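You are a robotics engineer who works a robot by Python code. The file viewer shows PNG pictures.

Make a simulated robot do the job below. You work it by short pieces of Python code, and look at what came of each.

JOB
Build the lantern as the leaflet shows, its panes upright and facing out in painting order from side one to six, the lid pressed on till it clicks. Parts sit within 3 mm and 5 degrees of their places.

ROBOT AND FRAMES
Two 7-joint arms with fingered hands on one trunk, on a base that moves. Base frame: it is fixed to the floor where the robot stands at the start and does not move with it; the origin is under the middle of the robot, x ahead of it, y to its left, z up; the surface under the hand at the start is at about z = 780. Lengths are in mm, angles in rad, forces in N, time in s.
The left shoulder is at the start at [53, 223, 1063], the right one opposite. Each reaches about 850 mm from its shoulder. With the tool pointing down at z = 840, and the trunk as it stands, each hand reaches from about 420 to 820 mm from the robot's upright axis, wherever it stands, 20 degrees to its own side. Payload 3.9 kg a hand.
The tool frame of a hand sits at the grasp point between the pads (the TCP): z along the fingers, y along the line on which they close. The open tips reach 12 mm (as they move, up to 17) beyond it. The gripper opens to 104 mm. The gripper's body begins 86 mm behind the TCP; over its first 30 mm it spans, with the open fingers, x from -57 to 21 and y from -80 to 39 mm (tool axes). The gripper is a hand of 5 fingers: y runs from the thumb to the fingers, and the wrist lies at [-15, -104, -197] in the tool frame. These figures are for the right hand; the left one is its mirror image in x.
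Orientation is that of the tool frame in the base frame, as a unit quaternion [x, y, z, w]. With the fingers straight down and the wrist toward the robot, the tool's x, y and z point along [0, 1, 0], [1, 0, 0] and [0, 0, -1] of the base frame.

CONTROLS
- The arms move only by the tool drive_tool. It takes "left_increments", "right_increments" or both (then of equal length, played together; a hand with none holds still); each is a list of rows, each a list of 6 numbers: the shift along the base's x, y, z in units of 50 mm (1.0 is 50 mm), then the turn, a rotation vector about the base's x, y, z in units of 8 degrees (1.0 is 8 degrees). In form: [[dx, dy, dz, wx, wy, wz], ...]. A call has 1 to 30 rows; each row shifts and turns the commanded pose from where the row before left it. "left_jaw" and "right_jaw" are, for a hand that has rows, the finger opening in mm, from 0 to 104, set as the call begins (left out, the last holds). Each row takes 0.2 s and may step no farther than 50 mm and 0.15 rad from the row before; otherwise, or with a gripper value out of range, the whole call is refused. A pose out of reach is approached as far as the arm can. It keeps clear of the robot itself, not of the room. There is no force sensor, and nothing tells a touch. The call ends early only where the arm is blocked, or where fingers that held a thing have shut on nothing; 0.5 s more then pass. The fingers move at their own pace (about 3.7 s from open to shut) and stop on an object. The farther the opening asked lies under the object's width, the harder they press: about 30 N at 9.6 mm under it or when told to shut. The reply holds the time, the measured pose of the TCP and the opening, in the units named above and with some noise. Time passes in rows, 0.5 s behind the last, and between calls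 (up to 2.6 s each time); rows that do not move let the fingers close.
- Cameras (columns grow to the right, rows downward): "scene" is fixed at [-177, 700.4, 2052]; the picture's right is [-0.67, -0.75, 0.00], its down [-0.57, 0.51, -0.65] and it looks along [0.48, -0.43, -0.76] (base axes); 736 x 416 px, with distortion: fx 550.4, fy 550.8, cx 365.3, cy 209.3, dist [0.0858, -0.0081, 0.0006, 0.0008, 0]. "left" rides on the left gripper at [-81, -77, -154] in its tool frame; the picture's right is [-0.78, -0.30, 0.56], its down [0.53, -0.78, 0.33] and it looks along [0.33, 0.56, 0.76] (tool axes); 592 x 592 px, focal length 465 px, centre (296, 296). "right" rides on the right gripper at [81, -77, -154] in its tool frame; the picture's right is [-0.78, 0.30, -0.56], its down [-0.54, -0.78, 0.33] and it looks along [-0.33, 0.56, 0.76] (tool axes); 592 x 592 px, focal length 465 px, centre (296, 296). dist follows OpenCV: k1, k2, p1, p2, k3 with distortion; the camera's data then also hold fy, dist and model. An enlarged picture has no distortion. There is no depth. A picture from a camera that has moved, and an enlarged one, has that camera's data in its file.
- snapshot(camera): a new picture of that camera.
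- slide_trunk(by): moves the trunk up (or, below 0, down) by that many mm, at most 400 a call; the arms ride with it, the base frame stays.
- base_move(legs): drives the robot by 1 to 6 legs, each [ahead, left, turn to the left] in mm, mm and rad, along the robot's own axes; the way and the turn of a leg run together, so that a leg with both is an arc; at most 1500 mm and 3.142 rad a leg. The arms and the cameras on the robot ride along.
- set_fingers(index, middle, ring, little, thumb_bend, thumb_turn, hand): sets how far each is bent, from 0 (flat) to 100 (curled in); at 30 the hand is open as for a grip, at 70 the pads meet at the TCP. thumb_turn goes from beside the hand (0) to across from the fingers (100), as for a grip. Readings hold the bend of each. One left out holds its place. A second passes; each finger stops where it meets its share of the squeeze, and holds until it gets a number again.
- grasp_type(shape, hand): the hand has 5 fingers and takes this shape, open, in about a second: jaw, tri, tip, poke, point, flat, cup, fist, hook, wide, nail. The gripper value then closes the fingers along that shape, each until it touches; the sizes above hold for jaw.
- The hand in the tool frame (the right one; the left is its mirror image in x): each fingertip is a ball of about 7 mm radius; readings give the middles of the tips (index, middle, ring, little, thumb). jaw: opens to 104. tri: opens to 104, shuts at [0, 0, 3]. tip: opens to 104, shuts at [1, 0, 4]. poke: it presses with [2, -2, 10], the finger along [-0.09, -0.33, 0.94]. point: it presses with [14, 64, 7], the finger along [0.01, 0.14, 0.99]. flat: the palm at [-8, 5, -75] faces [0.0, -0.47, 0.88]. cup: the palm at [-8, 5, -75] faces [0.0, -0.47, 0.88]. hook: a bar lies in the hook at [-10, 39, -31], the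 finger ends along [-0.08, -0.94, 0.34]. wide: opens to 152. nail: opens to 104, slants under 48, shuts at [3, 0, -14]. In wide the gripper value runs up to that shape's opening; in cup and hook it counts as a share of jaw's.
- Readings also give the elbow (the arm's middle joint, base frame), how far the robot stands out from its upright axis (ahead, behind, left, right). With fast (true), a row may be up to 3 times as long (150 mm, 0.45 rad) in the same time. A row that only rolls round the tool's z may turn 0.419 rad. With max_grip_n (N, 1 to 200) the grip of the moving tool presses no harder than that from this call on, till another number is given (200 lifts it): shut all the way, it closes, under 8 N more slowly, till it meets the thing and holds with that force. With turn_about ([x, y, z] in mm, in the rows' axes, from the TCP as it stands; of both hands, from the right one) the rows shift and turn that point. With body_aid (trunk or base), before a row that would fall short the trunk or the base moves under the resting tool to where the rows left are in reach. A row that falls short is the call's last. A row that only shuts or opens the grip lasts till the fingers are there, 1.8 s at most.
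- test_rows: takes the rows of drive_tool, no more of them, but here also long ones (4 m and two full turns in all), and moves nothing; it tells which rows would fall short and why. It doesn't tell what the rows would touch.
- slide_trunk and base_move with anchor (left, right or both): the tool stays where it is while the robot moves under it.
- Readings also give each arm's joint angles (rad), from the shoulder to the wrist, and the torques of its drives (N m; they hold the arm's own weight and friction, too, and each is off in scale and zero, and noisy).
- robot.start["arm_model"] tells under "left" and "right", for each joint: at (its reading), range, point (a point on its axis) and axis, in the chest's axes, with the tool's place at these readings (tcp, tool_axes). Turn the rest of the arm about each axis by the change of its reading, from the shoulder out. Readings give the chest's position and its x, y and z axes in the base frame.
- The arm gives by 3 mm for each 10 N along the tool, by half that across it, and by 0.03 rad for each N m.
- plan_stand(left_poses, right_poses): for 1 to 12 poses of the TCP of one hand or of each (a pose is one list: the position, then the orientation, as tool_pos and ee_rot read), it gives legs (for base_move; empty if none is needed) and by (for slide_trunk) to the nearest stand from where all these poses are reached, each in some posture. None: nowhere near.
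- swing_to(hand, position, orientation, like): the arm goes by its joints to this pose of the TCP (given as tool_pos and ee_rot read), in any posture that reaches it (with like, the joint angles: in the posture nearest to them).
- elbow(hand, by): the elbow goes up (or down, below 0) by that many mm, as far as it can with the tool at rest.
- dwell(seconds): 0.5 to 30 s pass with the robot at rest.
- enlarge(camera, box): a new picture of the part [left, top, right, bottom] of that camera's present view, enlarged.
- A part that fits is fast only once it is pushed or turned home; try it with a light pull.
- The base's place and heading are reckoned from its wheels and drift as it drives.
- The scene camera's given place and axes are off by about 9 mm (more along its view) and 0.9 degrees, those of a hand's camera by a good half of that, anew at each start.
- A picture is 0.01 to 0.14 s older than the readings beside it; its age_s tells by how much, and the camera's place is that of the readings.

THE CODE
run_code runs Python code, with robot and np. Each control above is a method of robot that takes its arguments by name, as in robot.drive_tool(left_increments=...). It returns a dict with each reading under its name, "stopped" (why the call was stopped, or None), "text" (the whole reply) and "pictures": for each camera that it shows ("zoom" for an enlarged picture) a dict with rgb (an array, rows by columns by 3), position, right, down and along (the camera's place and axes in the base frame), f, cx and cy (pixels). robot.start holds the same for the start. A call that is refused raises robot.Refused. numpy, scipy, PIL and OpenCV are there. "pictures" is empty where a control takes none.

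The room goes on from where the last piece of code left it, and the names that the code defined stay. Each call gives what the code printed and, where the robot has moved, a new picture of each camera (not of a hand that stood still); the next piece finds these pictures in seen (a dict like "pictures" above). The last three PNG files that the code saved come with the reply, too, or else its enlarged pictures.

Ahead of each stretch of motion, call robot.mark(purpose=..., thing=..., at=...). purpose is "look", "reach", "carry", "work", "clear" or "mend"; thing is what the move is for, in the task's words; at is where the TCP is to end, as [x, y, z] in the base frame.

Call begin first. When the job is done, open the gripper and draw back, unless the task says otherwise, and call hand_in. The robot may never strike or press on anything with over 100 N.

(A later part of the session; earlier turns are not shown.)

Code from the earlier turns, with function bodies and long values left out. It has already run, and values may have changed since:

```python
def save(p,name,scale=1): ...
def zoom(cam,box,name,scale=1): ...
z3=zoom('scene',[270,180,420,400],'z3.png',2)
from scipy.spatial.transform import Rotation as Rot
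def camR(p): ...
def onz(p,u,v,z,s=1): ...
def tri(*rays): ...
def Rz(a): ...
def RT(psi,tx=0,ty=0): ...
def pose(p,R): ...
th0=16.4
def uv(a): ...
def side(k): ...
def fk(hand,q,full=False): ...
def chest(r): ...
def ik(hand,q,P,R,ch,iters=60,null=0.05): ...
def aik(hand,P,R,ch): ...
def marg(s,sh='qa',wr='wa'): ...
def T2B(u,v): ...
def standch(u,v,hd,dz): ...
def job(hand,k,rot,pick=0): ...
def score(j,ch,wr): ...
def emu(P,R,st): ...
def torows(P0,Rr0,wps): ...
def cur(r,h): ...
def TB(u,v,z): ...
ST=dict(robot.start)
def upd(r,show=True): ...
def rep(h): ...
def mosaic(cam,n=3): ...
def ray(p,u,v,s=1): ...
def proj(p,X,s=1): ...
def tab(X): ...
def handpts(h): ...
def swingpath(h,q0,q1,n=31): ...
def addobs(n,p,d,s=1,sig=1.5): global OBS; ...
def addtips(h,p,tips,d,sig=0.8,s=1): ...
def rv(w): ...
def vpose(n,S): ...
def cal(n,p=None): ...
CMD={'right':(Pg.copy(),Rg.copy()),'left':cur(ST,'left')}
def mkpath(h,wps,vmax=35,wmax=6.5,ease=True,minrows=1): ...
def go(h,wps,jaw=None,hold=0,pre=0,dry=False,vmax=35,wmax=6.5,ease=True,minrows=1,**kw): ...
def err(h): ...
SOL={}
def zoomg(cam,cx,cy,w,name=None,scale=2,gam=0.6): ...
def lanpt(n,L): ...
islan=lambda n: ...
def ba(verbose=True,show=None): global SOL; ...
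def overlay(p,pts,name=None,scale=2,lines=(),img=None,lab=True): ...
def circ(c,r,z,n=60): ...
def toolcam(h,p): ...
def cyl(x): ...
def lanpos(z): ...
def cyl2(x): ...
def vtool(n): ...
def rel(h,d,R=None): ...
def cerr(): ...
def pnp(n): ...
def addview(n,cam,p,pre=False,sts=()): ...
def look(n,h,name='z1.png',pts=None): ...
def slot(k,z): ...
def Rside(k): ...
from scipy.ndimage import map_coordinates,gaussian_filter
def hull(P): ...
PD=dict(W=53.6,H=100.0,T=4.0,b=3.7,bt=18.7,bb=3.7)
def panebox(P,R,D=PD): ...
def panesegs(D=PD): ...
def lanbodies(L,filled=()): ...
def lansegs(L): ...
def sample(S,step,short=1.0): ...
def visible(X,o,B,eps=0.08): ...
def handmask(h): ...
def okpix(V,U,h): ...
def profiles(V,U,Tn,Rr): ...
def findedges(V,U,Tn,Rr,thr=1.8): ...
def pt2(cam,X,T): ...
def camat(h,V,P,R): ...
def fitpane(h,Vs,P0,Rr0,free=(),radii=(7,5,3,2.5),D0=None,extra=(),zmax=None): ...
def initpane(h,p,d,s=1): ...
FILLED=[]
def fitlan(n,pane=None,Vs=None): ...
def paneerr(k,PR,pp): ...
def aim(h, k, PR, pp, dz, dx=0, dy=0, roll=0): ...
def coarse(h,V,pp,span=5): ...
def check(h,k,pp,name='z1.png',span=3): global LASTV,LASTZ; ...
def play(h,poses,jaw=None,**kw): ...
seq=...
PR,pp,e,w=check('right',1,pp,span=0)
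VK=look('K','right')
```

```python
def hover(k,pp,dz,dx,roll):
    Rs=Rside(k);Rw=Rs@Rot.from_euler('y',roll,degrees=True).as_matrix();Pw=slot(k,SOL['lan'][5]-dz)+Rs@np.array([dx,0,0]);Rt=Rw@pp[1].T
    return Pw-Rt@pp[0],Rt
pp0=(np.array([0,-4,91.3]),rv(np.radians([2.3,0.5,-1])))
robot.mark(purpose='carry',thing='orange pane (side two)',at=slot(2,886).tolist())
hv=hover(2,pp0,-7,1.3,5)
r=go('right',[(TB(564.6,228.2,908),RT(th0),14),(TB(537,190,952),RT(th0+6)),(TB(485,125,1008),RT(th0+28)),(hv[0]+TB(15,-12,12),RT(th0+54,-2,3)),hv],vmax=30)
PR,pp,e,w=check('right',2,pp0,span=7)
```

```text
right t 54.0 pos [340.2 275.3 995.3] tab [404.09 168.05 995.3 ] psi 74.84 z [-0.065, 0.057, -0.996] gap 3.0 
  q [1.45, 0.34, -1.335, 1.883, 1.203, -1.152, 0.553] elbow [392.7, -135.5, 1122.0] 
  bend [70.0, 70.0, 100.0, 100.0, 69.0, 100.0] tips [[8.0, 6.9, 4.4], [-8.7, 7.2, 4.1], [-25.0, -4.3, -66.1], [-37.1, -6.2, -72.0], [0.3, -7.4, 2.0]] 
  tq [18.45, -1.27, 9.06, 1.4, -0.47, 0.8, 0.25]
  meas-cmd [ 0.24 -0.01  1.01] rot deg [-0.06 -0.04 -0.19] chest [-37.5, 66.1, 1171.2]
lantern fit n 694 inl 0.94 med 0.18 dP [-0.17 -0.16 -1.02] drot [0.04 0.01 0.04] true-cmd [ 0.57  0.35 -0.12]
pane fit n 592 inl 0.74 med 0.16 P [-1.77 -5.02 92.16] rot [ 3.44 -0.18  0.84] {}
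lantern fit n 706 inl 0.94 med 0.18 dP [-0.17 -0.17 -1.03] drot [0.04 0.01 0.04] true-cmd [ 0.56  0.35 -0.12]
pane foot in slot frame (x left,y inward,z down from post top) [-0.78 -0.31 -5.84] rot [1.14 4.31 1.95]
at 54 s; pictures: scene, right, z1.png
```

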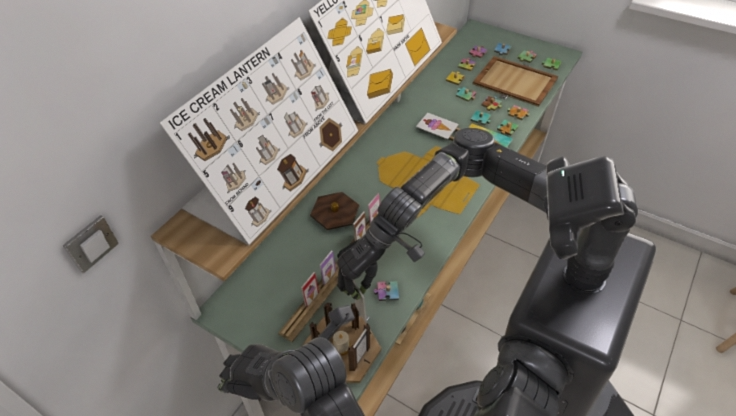

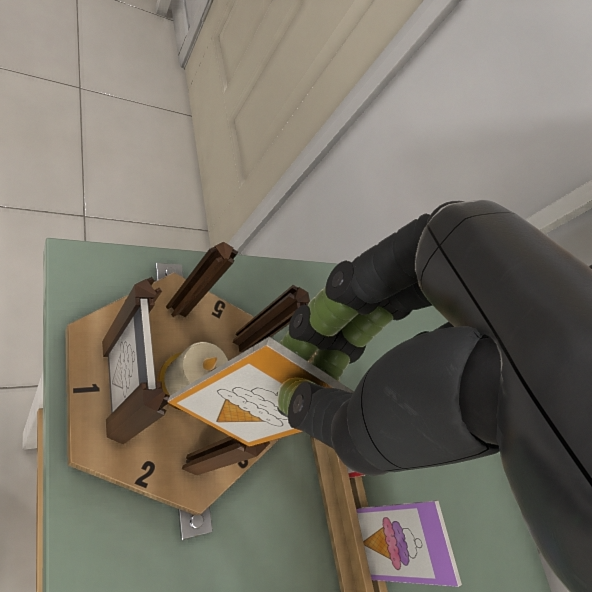

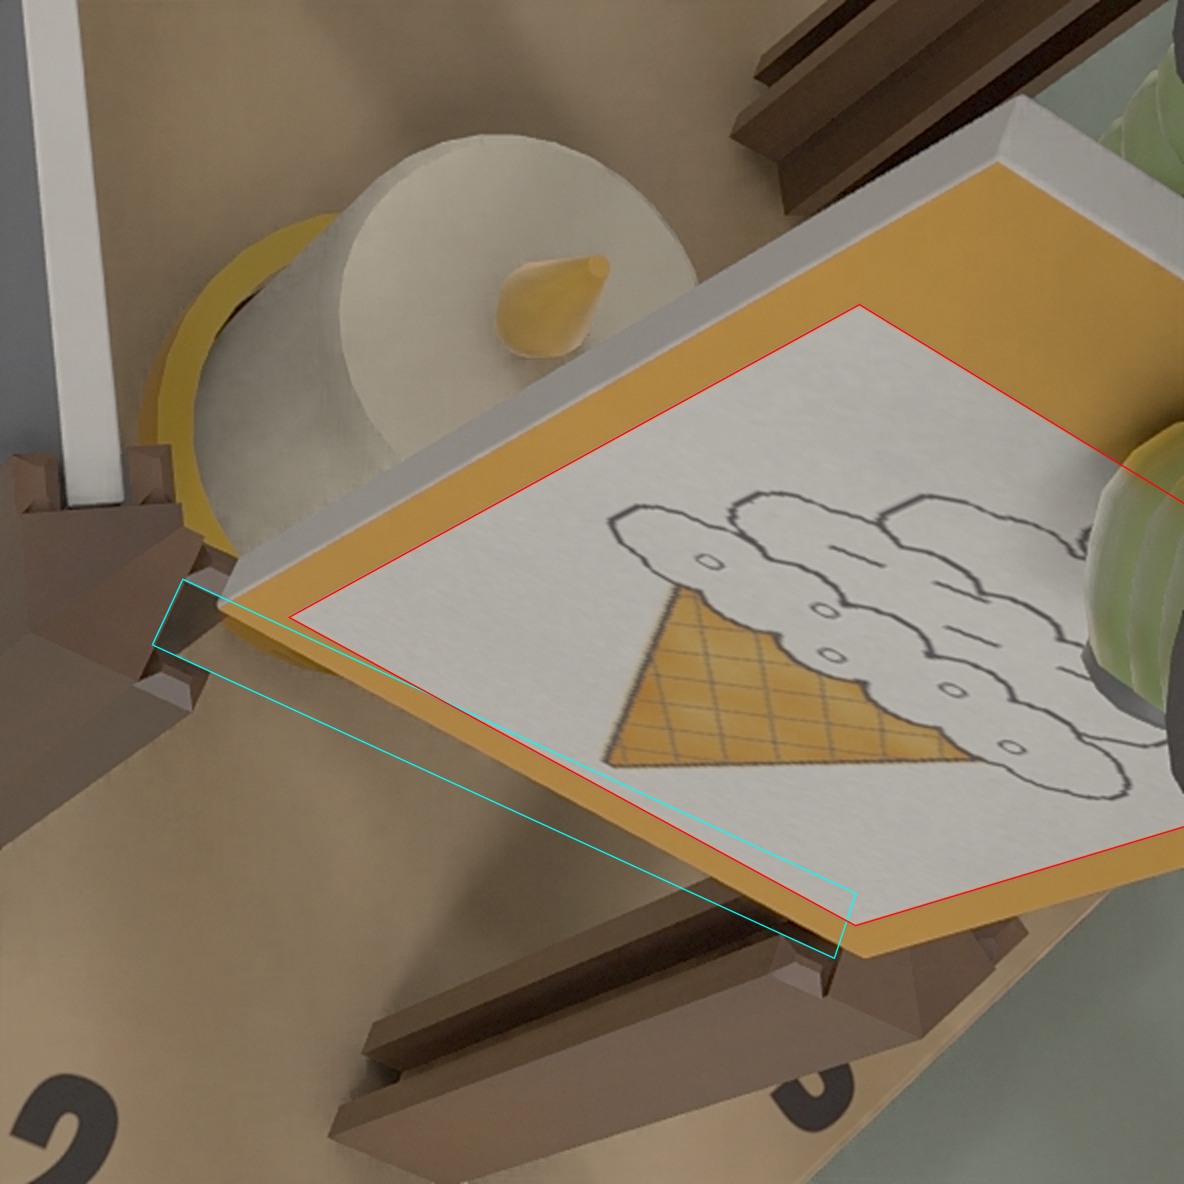

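```python
seq=[(-4.8,1.0,.4,4.8),(-3,1.5,.6,5),(-1,1.5,.7,5),(0.9,1.3,.8,5),(1.4,-.2,.9,5),(1.8,-1.4,.9,5),(4,-1.4,.9,4.7),(7,-1.1,.9,4)]
r=play('right',[aim('right',2,PR,pp,*s) for s in seq])
PR,pp,e,w=check('right',2,pp)
```

```text
right t 56.3 pos [340.9 275.4 980.8] tab [404.79 167.94 980.8 ] psi 77.01 z [-0.056, 0.073, -0.996] gap 2.9 
  q [1.419, 0.351, -1.346, 1.883, 1.185, -1.112, 0.504] elbow [389.5, -139.7, 1110.9] 
  bend [70.0, 70.0, 100.0, 100.0, 69.0, 100.0] tips [[8.0, 6.9, 4.4], [-8.7, 7.2, 4.1], [-25.0, -4.3, -66.1], [-37.1, -6.2, -72.0], [-0.3, -8.2, 2.4]] 
  tq [18.54, 0.2, 9.53, 1.66, -0.38, 0.75, 0.13]
  meas-cmd [ 1.39  0.28 -0.69] rot deg [-0.14 -0.08  0.05] chest [-37.6, 66.0, 1171.2]
lantern fit n 645 inl 0.93 med 0.19 dP [-0.22  0.3  -0.02] drot [-0.04  0.03 -0.04] true-cmd [ 1.62  1.17 -0.61]
pane fit n 582 inl 0.72 med 0.15 P [-0.12 -6.06 92.03] rot [4.04 0.9  0.7 ] {}
lantern fit n 645 inl 0.93 med 0.19 dP [-0.23  0.3  -0.02] drot [-0.04  0.03 -0.04] true-cmd [ 1.62  1.17 -0.61]
pane foot in slot frame (x left,y inward,z down from post top) [-0.01  0.7   7.31] rot [ 0.83  5.04 -0.28]
at 56 s; pictures: scene, right, z1.png
```

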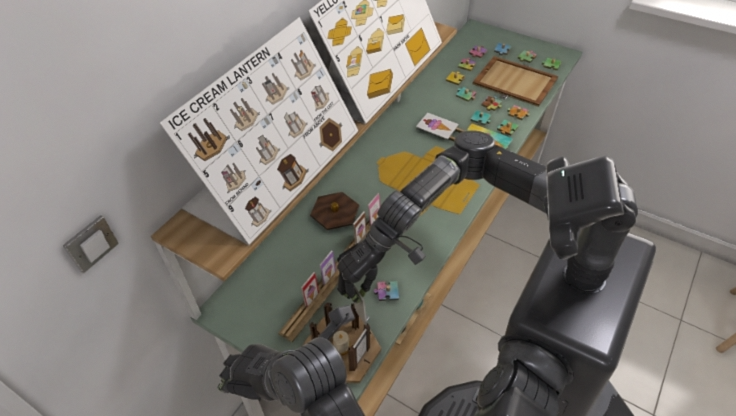

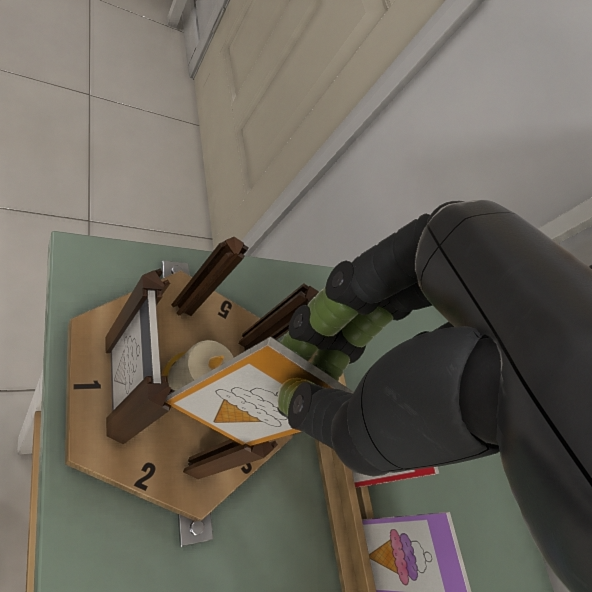

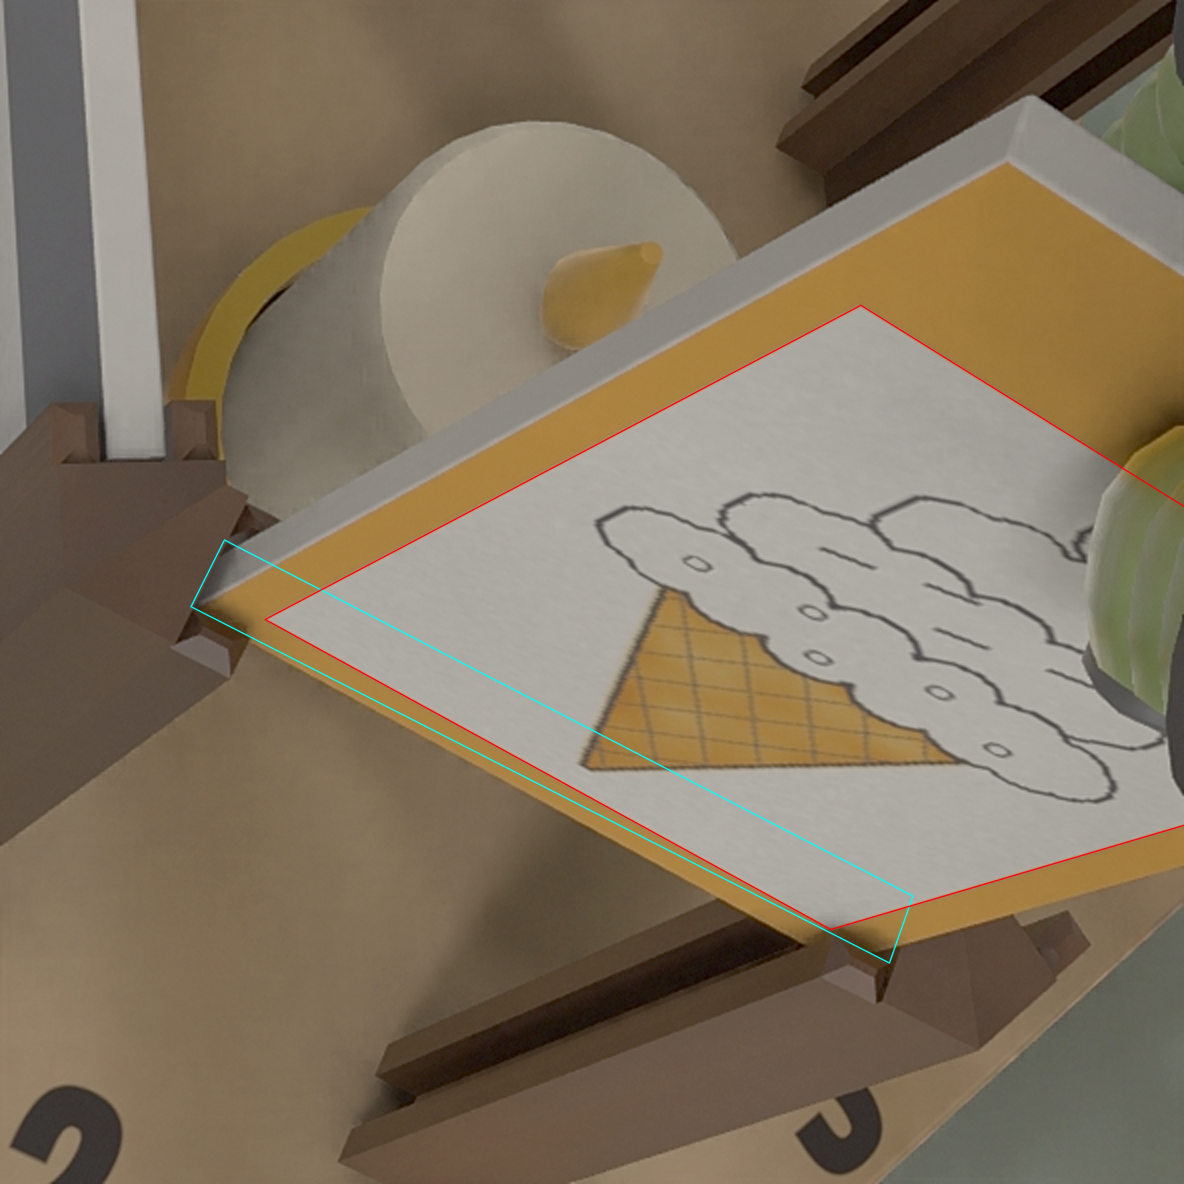

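```python
DOWN=[(9.3,0,.2,2.9),(13,0,.2,1.1),(20,0,.2,0),(32,0,.2,0),(47,0,.2,0),(62,0,.2,0),(77,0,.2,0),(90,0,.2,0),(98,0,.2,0),(102,0,.2,0)]
PRa=(PR[0]-TB(0.7,0.5,-0.4),PR[1])
r=play('right',[aim('right',2,PRa,pp,*s) for s in DOWN])
z=zoomg('right',225,400,170,'z1.png')
```

```text
right t 58.6 pos [331.9 275.1 885.7] tab [396.07 170.2  885.7 ] psi 76.81 z [0.026, 0.067, -0.997] gap 2.9 
  q [1.264, 0.346, -1.494, 1.902, 0.866, -1.012, 0.581] elbow [375.4, -142.7, 1063.0] 
  bend [70.0, 70.0, 100.0, 100.0, 68.0, 100.0] tips [[8.0, 6.9, 4.4], [-8.7, 7.2, 4.1], [-25.0, -4.3, -66.1], [-37.1, -6.2, -72.0], [-0.3, -8.2, 2.4]] 
  tq [16.94, -2.6, 8.66, 4.07, -0.08, 0.93, 0.3]
  meas-cmd [-0.08 -0.46 -0.92] rot deg [ 0.07  0.29 -0.18] chest [-36.8, 67.5, 1170.2]
at 59 s; pictures: scene, right, z1.png
```

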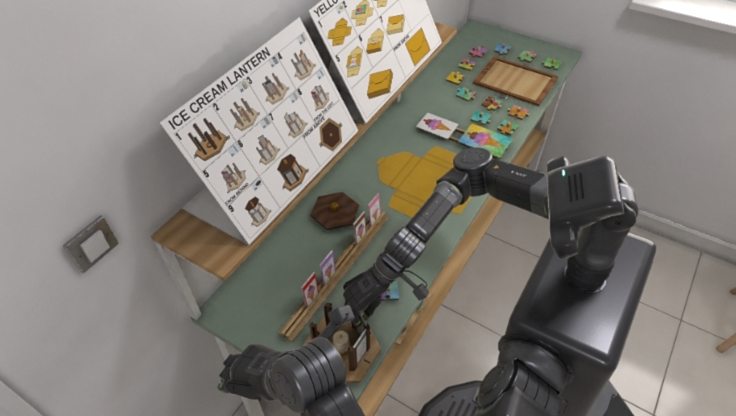

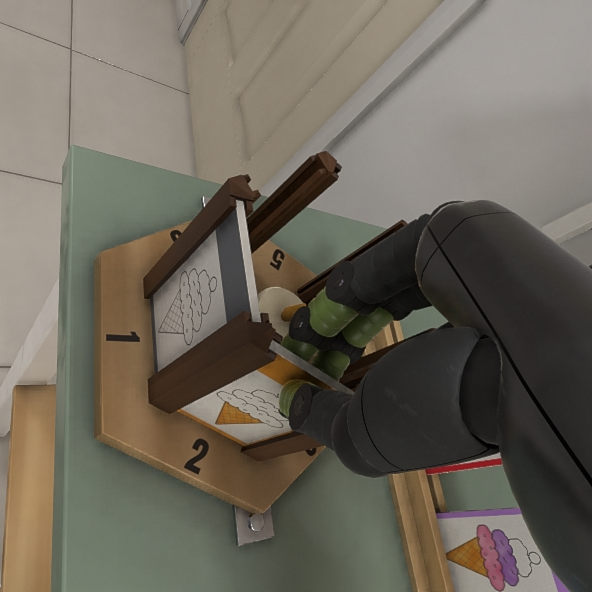

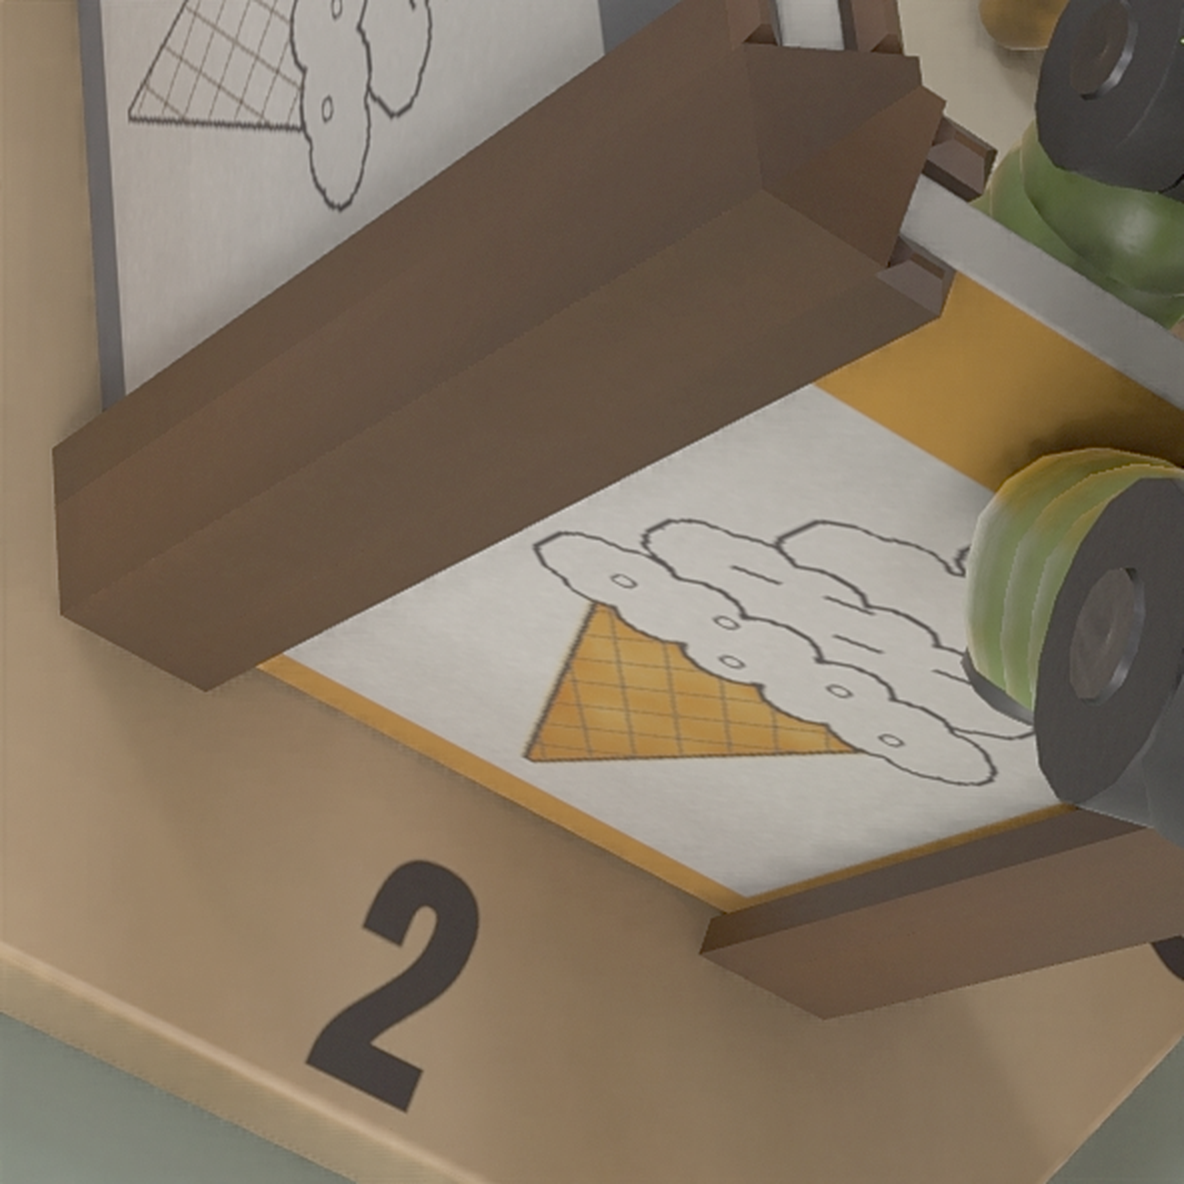

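```python
FILLED.append(2)
robot.mark(purpose='clear',thing='orange pane (side two)',at=slot(2,925).tolist())
r=go('right',[],jaw=22,hold=1)
robot.mark(purpose='reach',thing='pink pane (side three)',at=TB(564.8,-166,879).tolist())
r=go('right',[(CMD['right'][0]+[0,0,36],CMD['right'][1],18),(TB(470,0,950),RT(th0+28)),(TB(561,-163,918),RT(th0)),(TB(564.8,-166,879),RT(th0),13)],vmax=38)
z=zoomg('right',255,390,170,'z1.png')
```

```text
right t 60.4 pos [330.8 275.6 887. ] tab [395.15 170.99 887.  ] psi 76.81 z [0.026, 0.067, -0.997] gap 23.0 
  q [1.262, 0.346, -1.494, 1.904, 0.866, -1.012, 0.583] elbow [374.6, -142.8, 1063.3] 
  bend [62.0, 62.0, 96.0, 97.0, 61.0, 100.0] tips [[9.4, 18.6, 4.6], [-9.0, 18.4, 4.1], [-24.8, -6.3, -56.3], [-36.9, -7.5, -62.9], [-0.2, -19.3, 2.9]] 
  tq [18.24, -0.74, 9.2, 3.08, -0.46, 0.61, 0.18]
  meas-cmd [-0.99  0.33  0.38] rot deg [ 0.07  0.29 -0.18] chest [-37.2, 67.6, 1170.2]
right t 64.2 pos [590.3   1.5 879.8] tab [ 566.71 -165.23  879.8 ] psi 16.26 z [-0.001, -0.004, -1.0] gap 23.2 
  q [1.237, 0.864, -1.34, 1.689, 0.82, -1.119, 0.935] elbow [335.5, -303.5, 1090.0] 
  bend [62.0, 62.0, 95.0, 96.0, 61.0, 100.0] tips [[9.4, 18.6, 4.6], [-9.0, 18.4, 4.1], [-25.1, -8.4, -55.2], [-35.9, -9.0, -61.1], [-0.2, -19.3, 2.9]] 
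  tq [18.09, 3.12, 9.25, 2.59, -0.84, 0.39, 0.24]
  meas-cmd [1.91 0.77 0.8 ] rot deg [-0.23  0.11 -0.14] chest [-37.6, 64.6, 1171.2]
at 64 s; pictures: scene, right, z1.png
```

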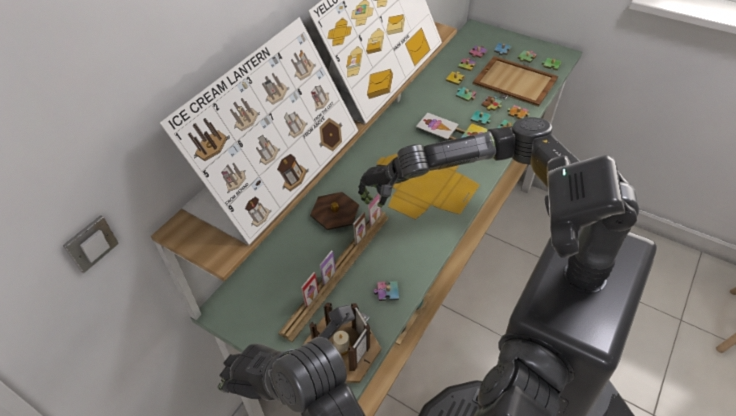

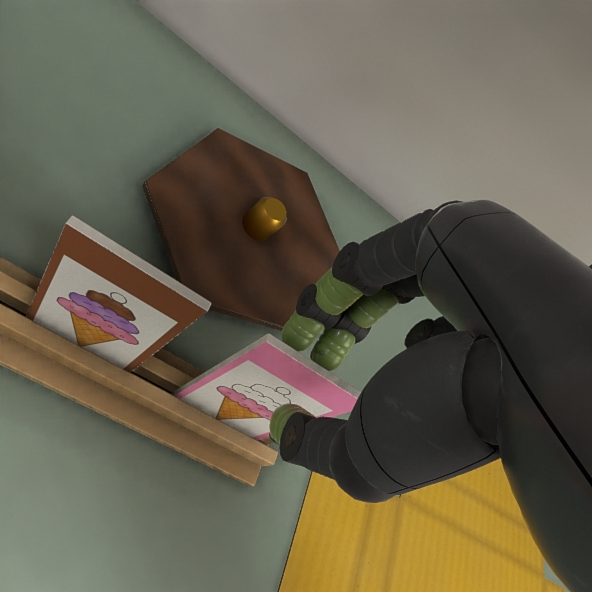

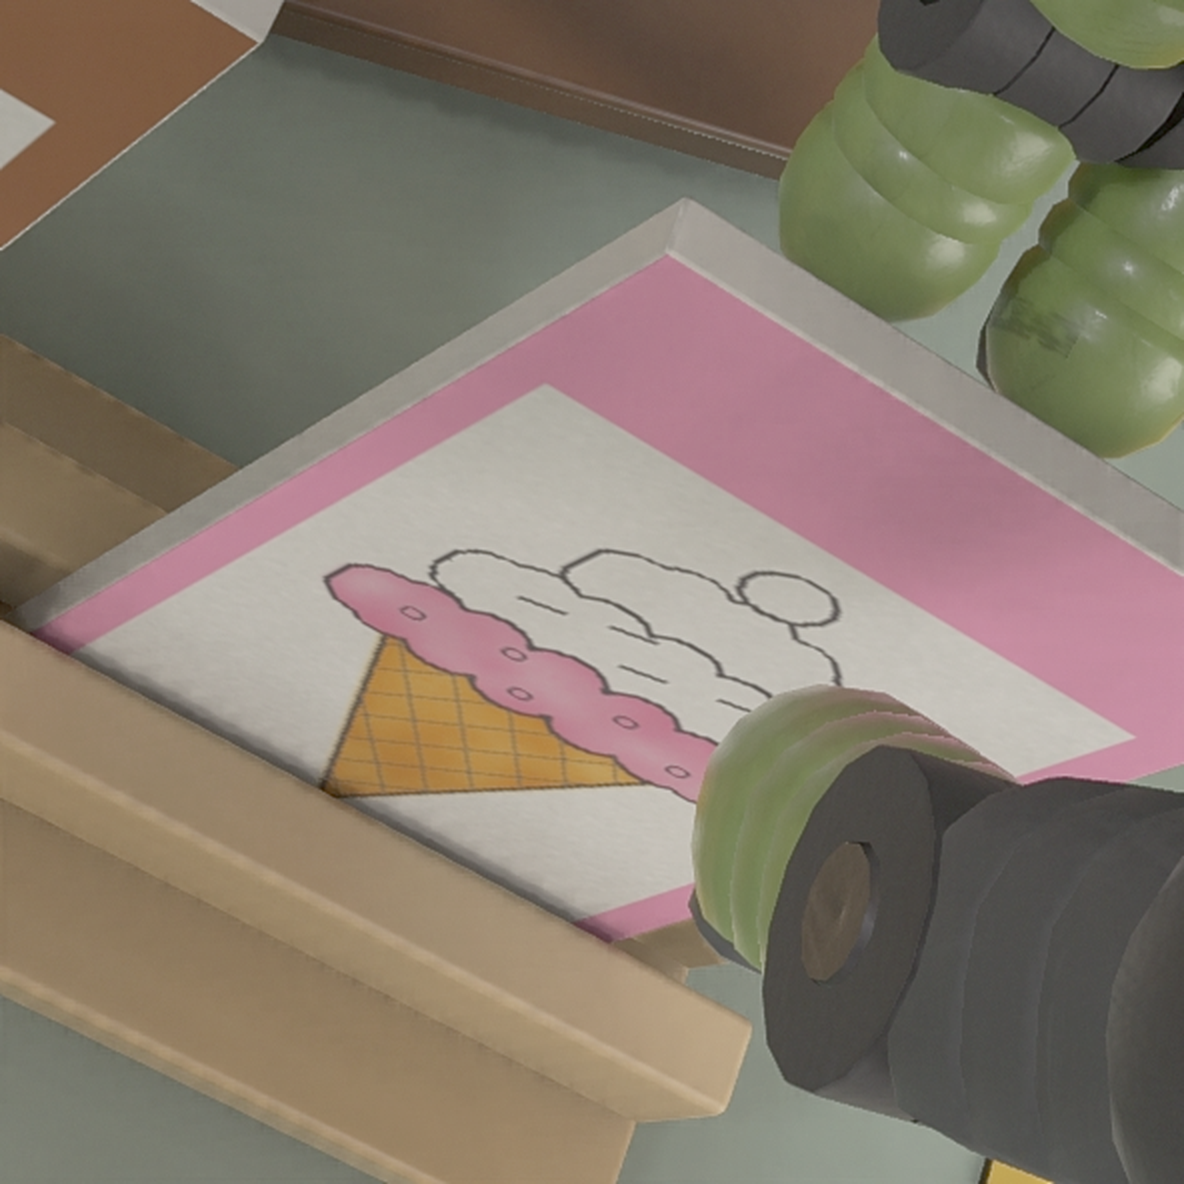

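```python
VM=look('M','right','z1.png')
def plane_uz(c,a,b):
    o,d1=ray(c,*a);_,d2=ray(c,*b);n=tab(np.cross(d1,d2));n/=np.linalg.norm(n);return n,n@tab(o)
def line2(p1,p2,v=100):
    A=np.array([p1[0],p2[0],[0,1,0]]);d=np.cross(p1[0],p2[0]);return np.linalg.solve(A,[p1[1],p2[1],v]),d/d[1]
cA,cB=cal('A'),cal('B')
print('lower',line2(plane_uz(cA,(118,187),(900,751)),plane_uz(cB,(1219,0),(1717,610))))
print('upper',line2(plane_uz(cA,(123,143),(925,742)),plane_uz(cB,(1290,0),(1717,503))))
print('leaflet',line2(plane_uz(cA,(461,358),(945,722)),plane_uz(cB,(1377,0),(1717,437))))
print('corner',tab(tri(ray(cA,123,143),ray(cal('S',z3),276,370,2))[0]),'leaflet corner',tab(tri(ray(cA,461,358),ray(cal('S',z3),369,245,2))[0]))
o,d=ray(cal('S'),160,123);o=tab(o);d=tab(d);print('leaflet top-left',o+d*(262-o[1])/d[1])
p=robot.enlarge(camera='scene',box=[350,130,460,205])['pictures']['zoom'];p['g']=(255*(p['rgb']/255.)**0.6).astype(np.uint8)
def wrist6(h,P,R,q=None):
    q=ST[h+'_joint angles'] if q is None else q;_,Rf,pts,axs=fk(h,q,True);sg=1 if h=='right' else -1
    return P+R@np.array([-15*sg,-137.5,-241.2]),R@Rf.T@axs[5],R@Rf.T@axs[4]
P,R=cur(ST,'right');_,Rf,pts,axs=fk('right',ST['right_joint angles'],True);print('W6 in tool',Rf.T@(pts[5]-_),'W7',Rf.T@(pts[6]-_))
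W=P+R@Rf.T@(pts[5]-_);a=R@Rf.T@axs[5];b=np.cross(a,[0,0,1]);b/=np.linalg.norm(b);c_=np.cross(a,b)
ln=[([W+a*s*35+40*(b*np.cos(t)+c_*np.sin(t)) for t in np.linspace(0,6.3,40)],(255,0,0)) for s in(-1,1)]
overlay(cal('S',p),{'W':W},'z2.png',lines=ln);
```

```text
lower (array([ 613.06,  100.  , 1104.16]), array([-0.02,  1.  ,  0.01]))
upper (array([ 617.85,  100.  , 1109.16]), array([ 0.03,  1.  , -0.03]))
leaflet (array([ 614.94,  100.  , 1124.83]), array([-0.01,  1.  ,  0.01]))
corner [ 606.12  346.14 1122.38] leaflet corner [ 613.48  259.53 1126.76]
leaflet top-left [ 754.3   262.   1394.66]
W6 in tool [ -14.98 -104.47 -197.21] W7 [ -15.02  -71.35 -153.28]
at 64 s; pictures: z1.png, z2.png
```

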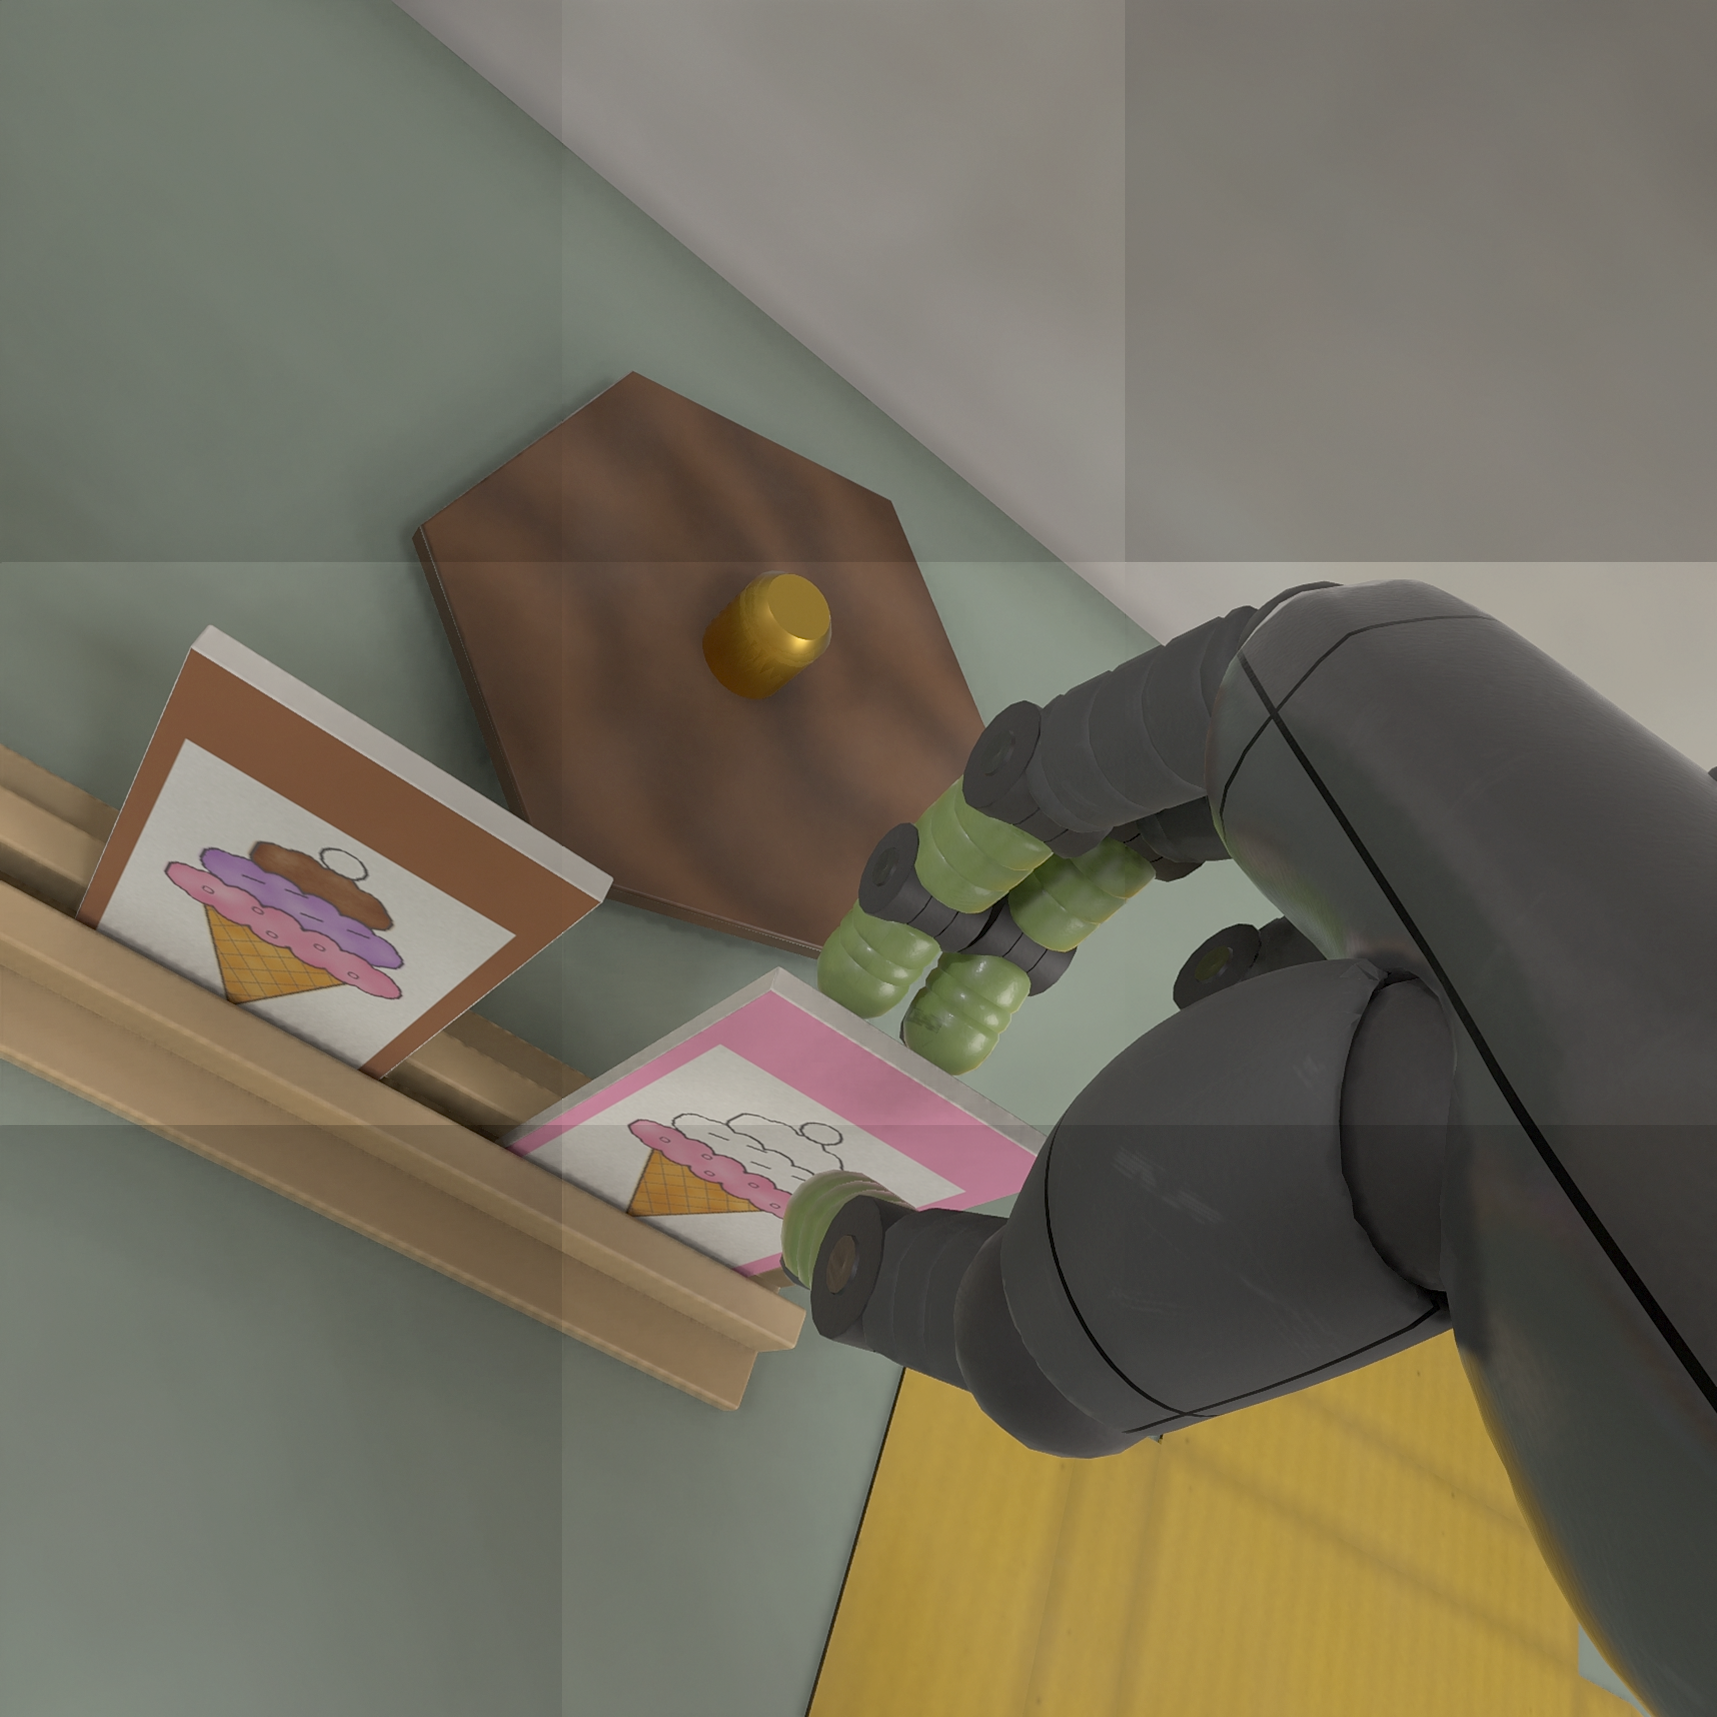

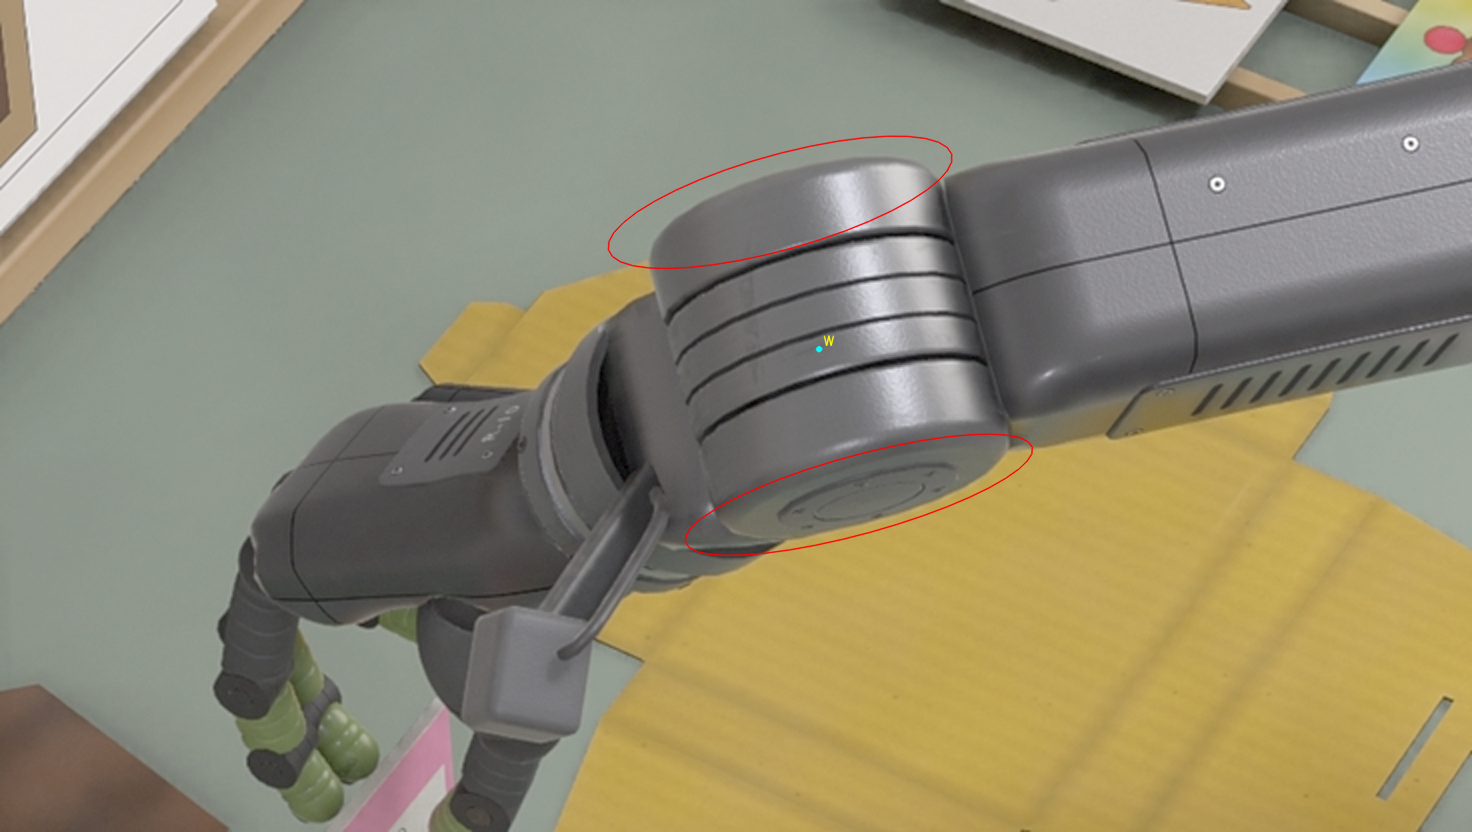

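```python
r=go('right',[],jaw=0,hold=2,max_grip_n=8)
assert ST['right_finger_gap']<5
robot.mark(purpose='carry',thing='pink pane (side three)',at=slot(3,886).tolist())
pp0=(np.array([-0.5,-5,92.5]),rv(np.radians([3,0.3,0])))
hv=hover(3,pp0,-7.5,1.3,5)
r=go('right',[(TB(564.3,-166,908),RT(th0),14),(TB(520,-110,962),RT(th0+22)),(TB(470,50,1012),RT(th0+78)),(hv[0]+TB(0,-22,12),RT(th0+112,-2,3)),hv],vmax=32,wmax=7.2)
PR,pp,e,w=check('right',3,pp0,span=7)
```

```text
right t 66.4 pos [590.2   1.4 879.9] tab [ 566.58 -165.29  879.9 ] psi 16.26 z [-0.001, -0.004, -1.0] gap 3.6 
  q [1.237, 0.864, -1.34, 1.691, 0.82, -1.119, 0.935] elbow [338.3, -302.9, 1087.9] 
  bend [71.0, 71.0, 100.0, 100.0, 67.0, 100.0] tips [[8.0, 6.0, 3.1], [-8.1, 5.2, 4.3], [-24.1, -7.9, -62.9], [-36.1, -7.6, -68.0], [0.1, -9.4, 2.2]] 
  tq [18.65, 3.33, 9.44, 2.36, -0.67, 0.36, 0.24]
  meas-cmd [1.78 0.71 0.9 ] rot deg [-0.23  0.11 -0.14] chest [-37.6, 64.6, 1171.2]
right t 71.1 pos [391.9 294.1 995.7] tab [458.99 171.48 995.7 ] psi 135.73 z [-0.09, -0.023, -0.996] gap 3.7 
  q [1.47, 0.03, -1.22, 1.012, 1.918, -1.534, -1.07] elbow [374.2, -34.9, 1132.3] 
  bend [70.0, 71.0, 100.0, 100.0, 67.0, 100.0] tips [[9.1, 6.2, 2.9], [-9.2, 4.2, 4.0], [-24.7, -4.6, -65.8], [-36.8, -6.4, -69.1], [0.1, -9.4, 2.2]] 
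  tq [22.08, -0.37, 7.72, 2.7, 1.09, 0.27, 0.23]
  meas-cmd [-0.57 -2.08 -0.36] rot deg [-0.1  -0.24 -0.24] chest [-37.7, 66.2, 1170.8]
lantern fit n 577 inl 0.92 med 0.15 dP [ 0.45  1.05 -0.2 ] drot [-0.06  0.01  0.09] true-cmd [ 0.79  0.14 -0.44]
pane fit n 548 inl 0.78 med 0.24 P [-0.66 -8.3  99.03] rot [3.66 0.38 4.52] {}
lantern fit n 596 inl 0.92 med 0.15 dP [ 0.45  1.04 -0.21] drot [-0.06  0.01  0.09] true-cmd [ 0.79  0.14 -0.44]
pane foot in slot frame (x left,y inward,z down from post top) [ 0.87 -3.67 -0.39] rot [1.1  5.14 4.64]
at 71 s; pictures: scene, right, z1.png
```

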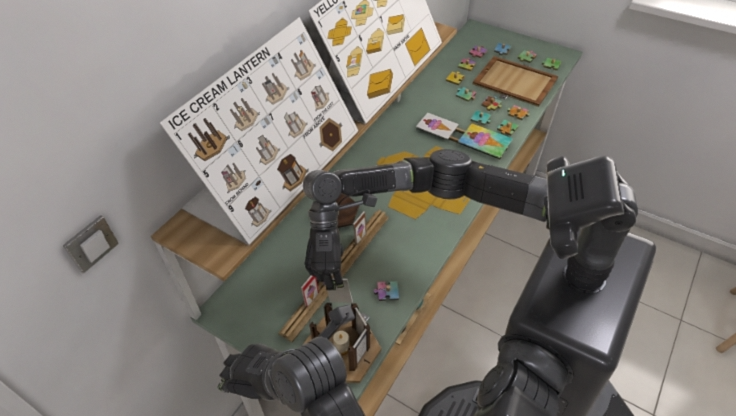

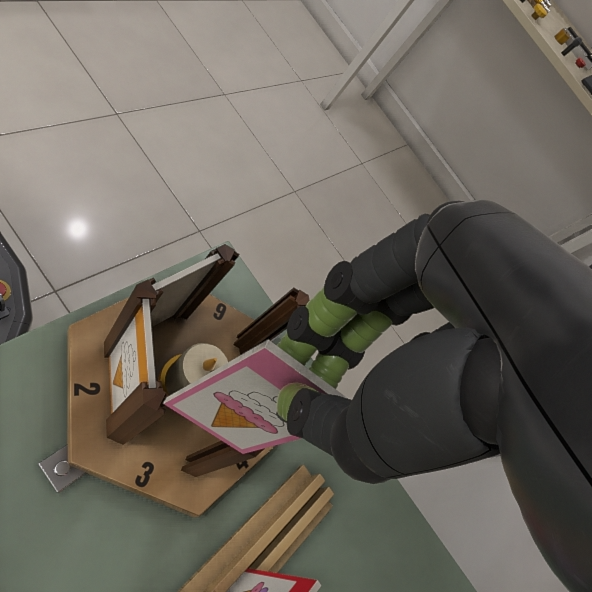

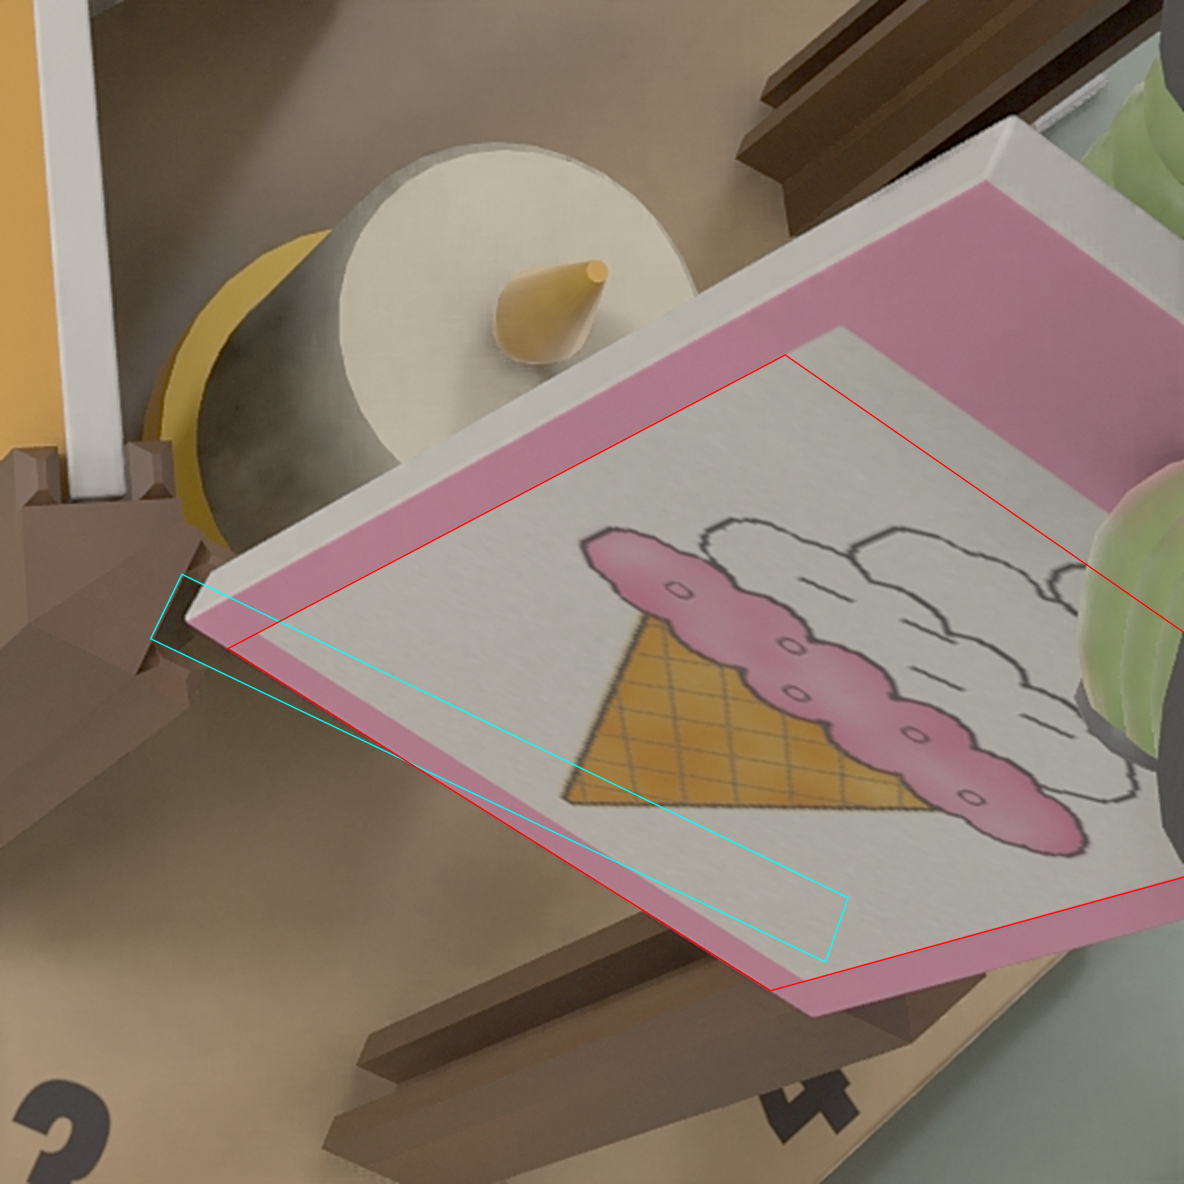

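```python
q=initpane('right',LASTZ,{'TL':(987,179),'BL':(186,619),'BR':(814,1017),'iTL':(840,326),'iBL':(258,632),'iBR':(806,981)},2)
pp=fitpane('right',[LASTZ,LASTV],*q,radii=(5,3,2.5));paneerr(3,PR,pp)
BACK=[False]
def coarse(h,V,pp,span=5):
    c=toolcam(h,V);g0=V['rgb'].min(2).astype(float);D=PD
    def rect(i):
        x=D['W']/2-D['b']-i;z0=-D['bb']-1.8*i;z1=-D['H']+D['bt']+1.8*i;y=-D['T']/2;cs=np.array([(x,y,z0),(x,y,z1),(-x,y,z1),(-x,y,z0)])
        return np.concatenate([cs[j]+(cs[(j+1)%4]-cs[j])*np.linspace(.05,.95,14)[:,None] for j in range(4)])
    A,B=rect(0.7),rect(-0.7);G=pp[0]-pp[1][:,2]*88
    ok=okpix(V,proj(c,A@pp[1].T+pp[0]),h);A=A[ok];B=B[ok];AB=np.r_[A,B];cR=camR(c)
    def pz(x): R=rv(np.radians(x[:3]))@pp[1];return G+x[3:]+R[:,2]*88,R
    def sc(x,g):
        P,R=pz(x);cc=(AB@R.T+P-c['position'])@cR;U=cc[:,:2]/cc[:,2:]*c['f']+[c['cx'],c['cy']]-0.5
        s=map_coordinates(g,U.T[::-1],order=1,mode='nearest');return -np.clip(s[:len(A)]-s[len(A):],-20,80).mean()+0.15*(x[3:]**2).sum()
    from scipy.optimize import minimize
    g=gaussian_filter(g0,3);cand=[]
    for a in np.arange(-span,span+.1,0.5):
        for b in np.arange(-span,span+.1,0.5):
            for yw in(-5,-2.5,0,2.5,5): x=np.array([a,b,yw,0,0,0.]);cand.append((sc(x,g),tuple(x)))
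    cand.sort();best=min((minimize(sc,np.array(x),args=(g,),method='Nelder-Mead',options=dict(initial_simplex=np.array(x)+np.r_[np.zeros((1,6)),np.diag([.5,.5,1.5,1,1,1])],xatol=.03,fatol=.02)) for _,x in cand[:12]),key=lambda r:r.fun)
    return pz(best.x)
q=coarse('right',LASTZ,pp0,7);print(q[0]);q=fitpane('right',[LASTZ,LASTV],*q,radii=(7,6,4,3,2.5))
```

```text
pane fit n 634 inl 0.83 med 0.19 P [-0.48 -8.2  93.41] rot [3.97 0.6  4.44] {}
pane foot in slot frame (x left,y inward,z down from post top) [ 0.59 -3.84 -6.  ] rot [1.4  5.36 4.54]
[  1.35 -10.1   93.26]
pane fit n 560 inl 0.79 med 0.29 P [ 0.55 -9.6  95.01] rot [5.32 1.52 4.13] {}
at 71 s; pictures: none, as the robot has not moved
```

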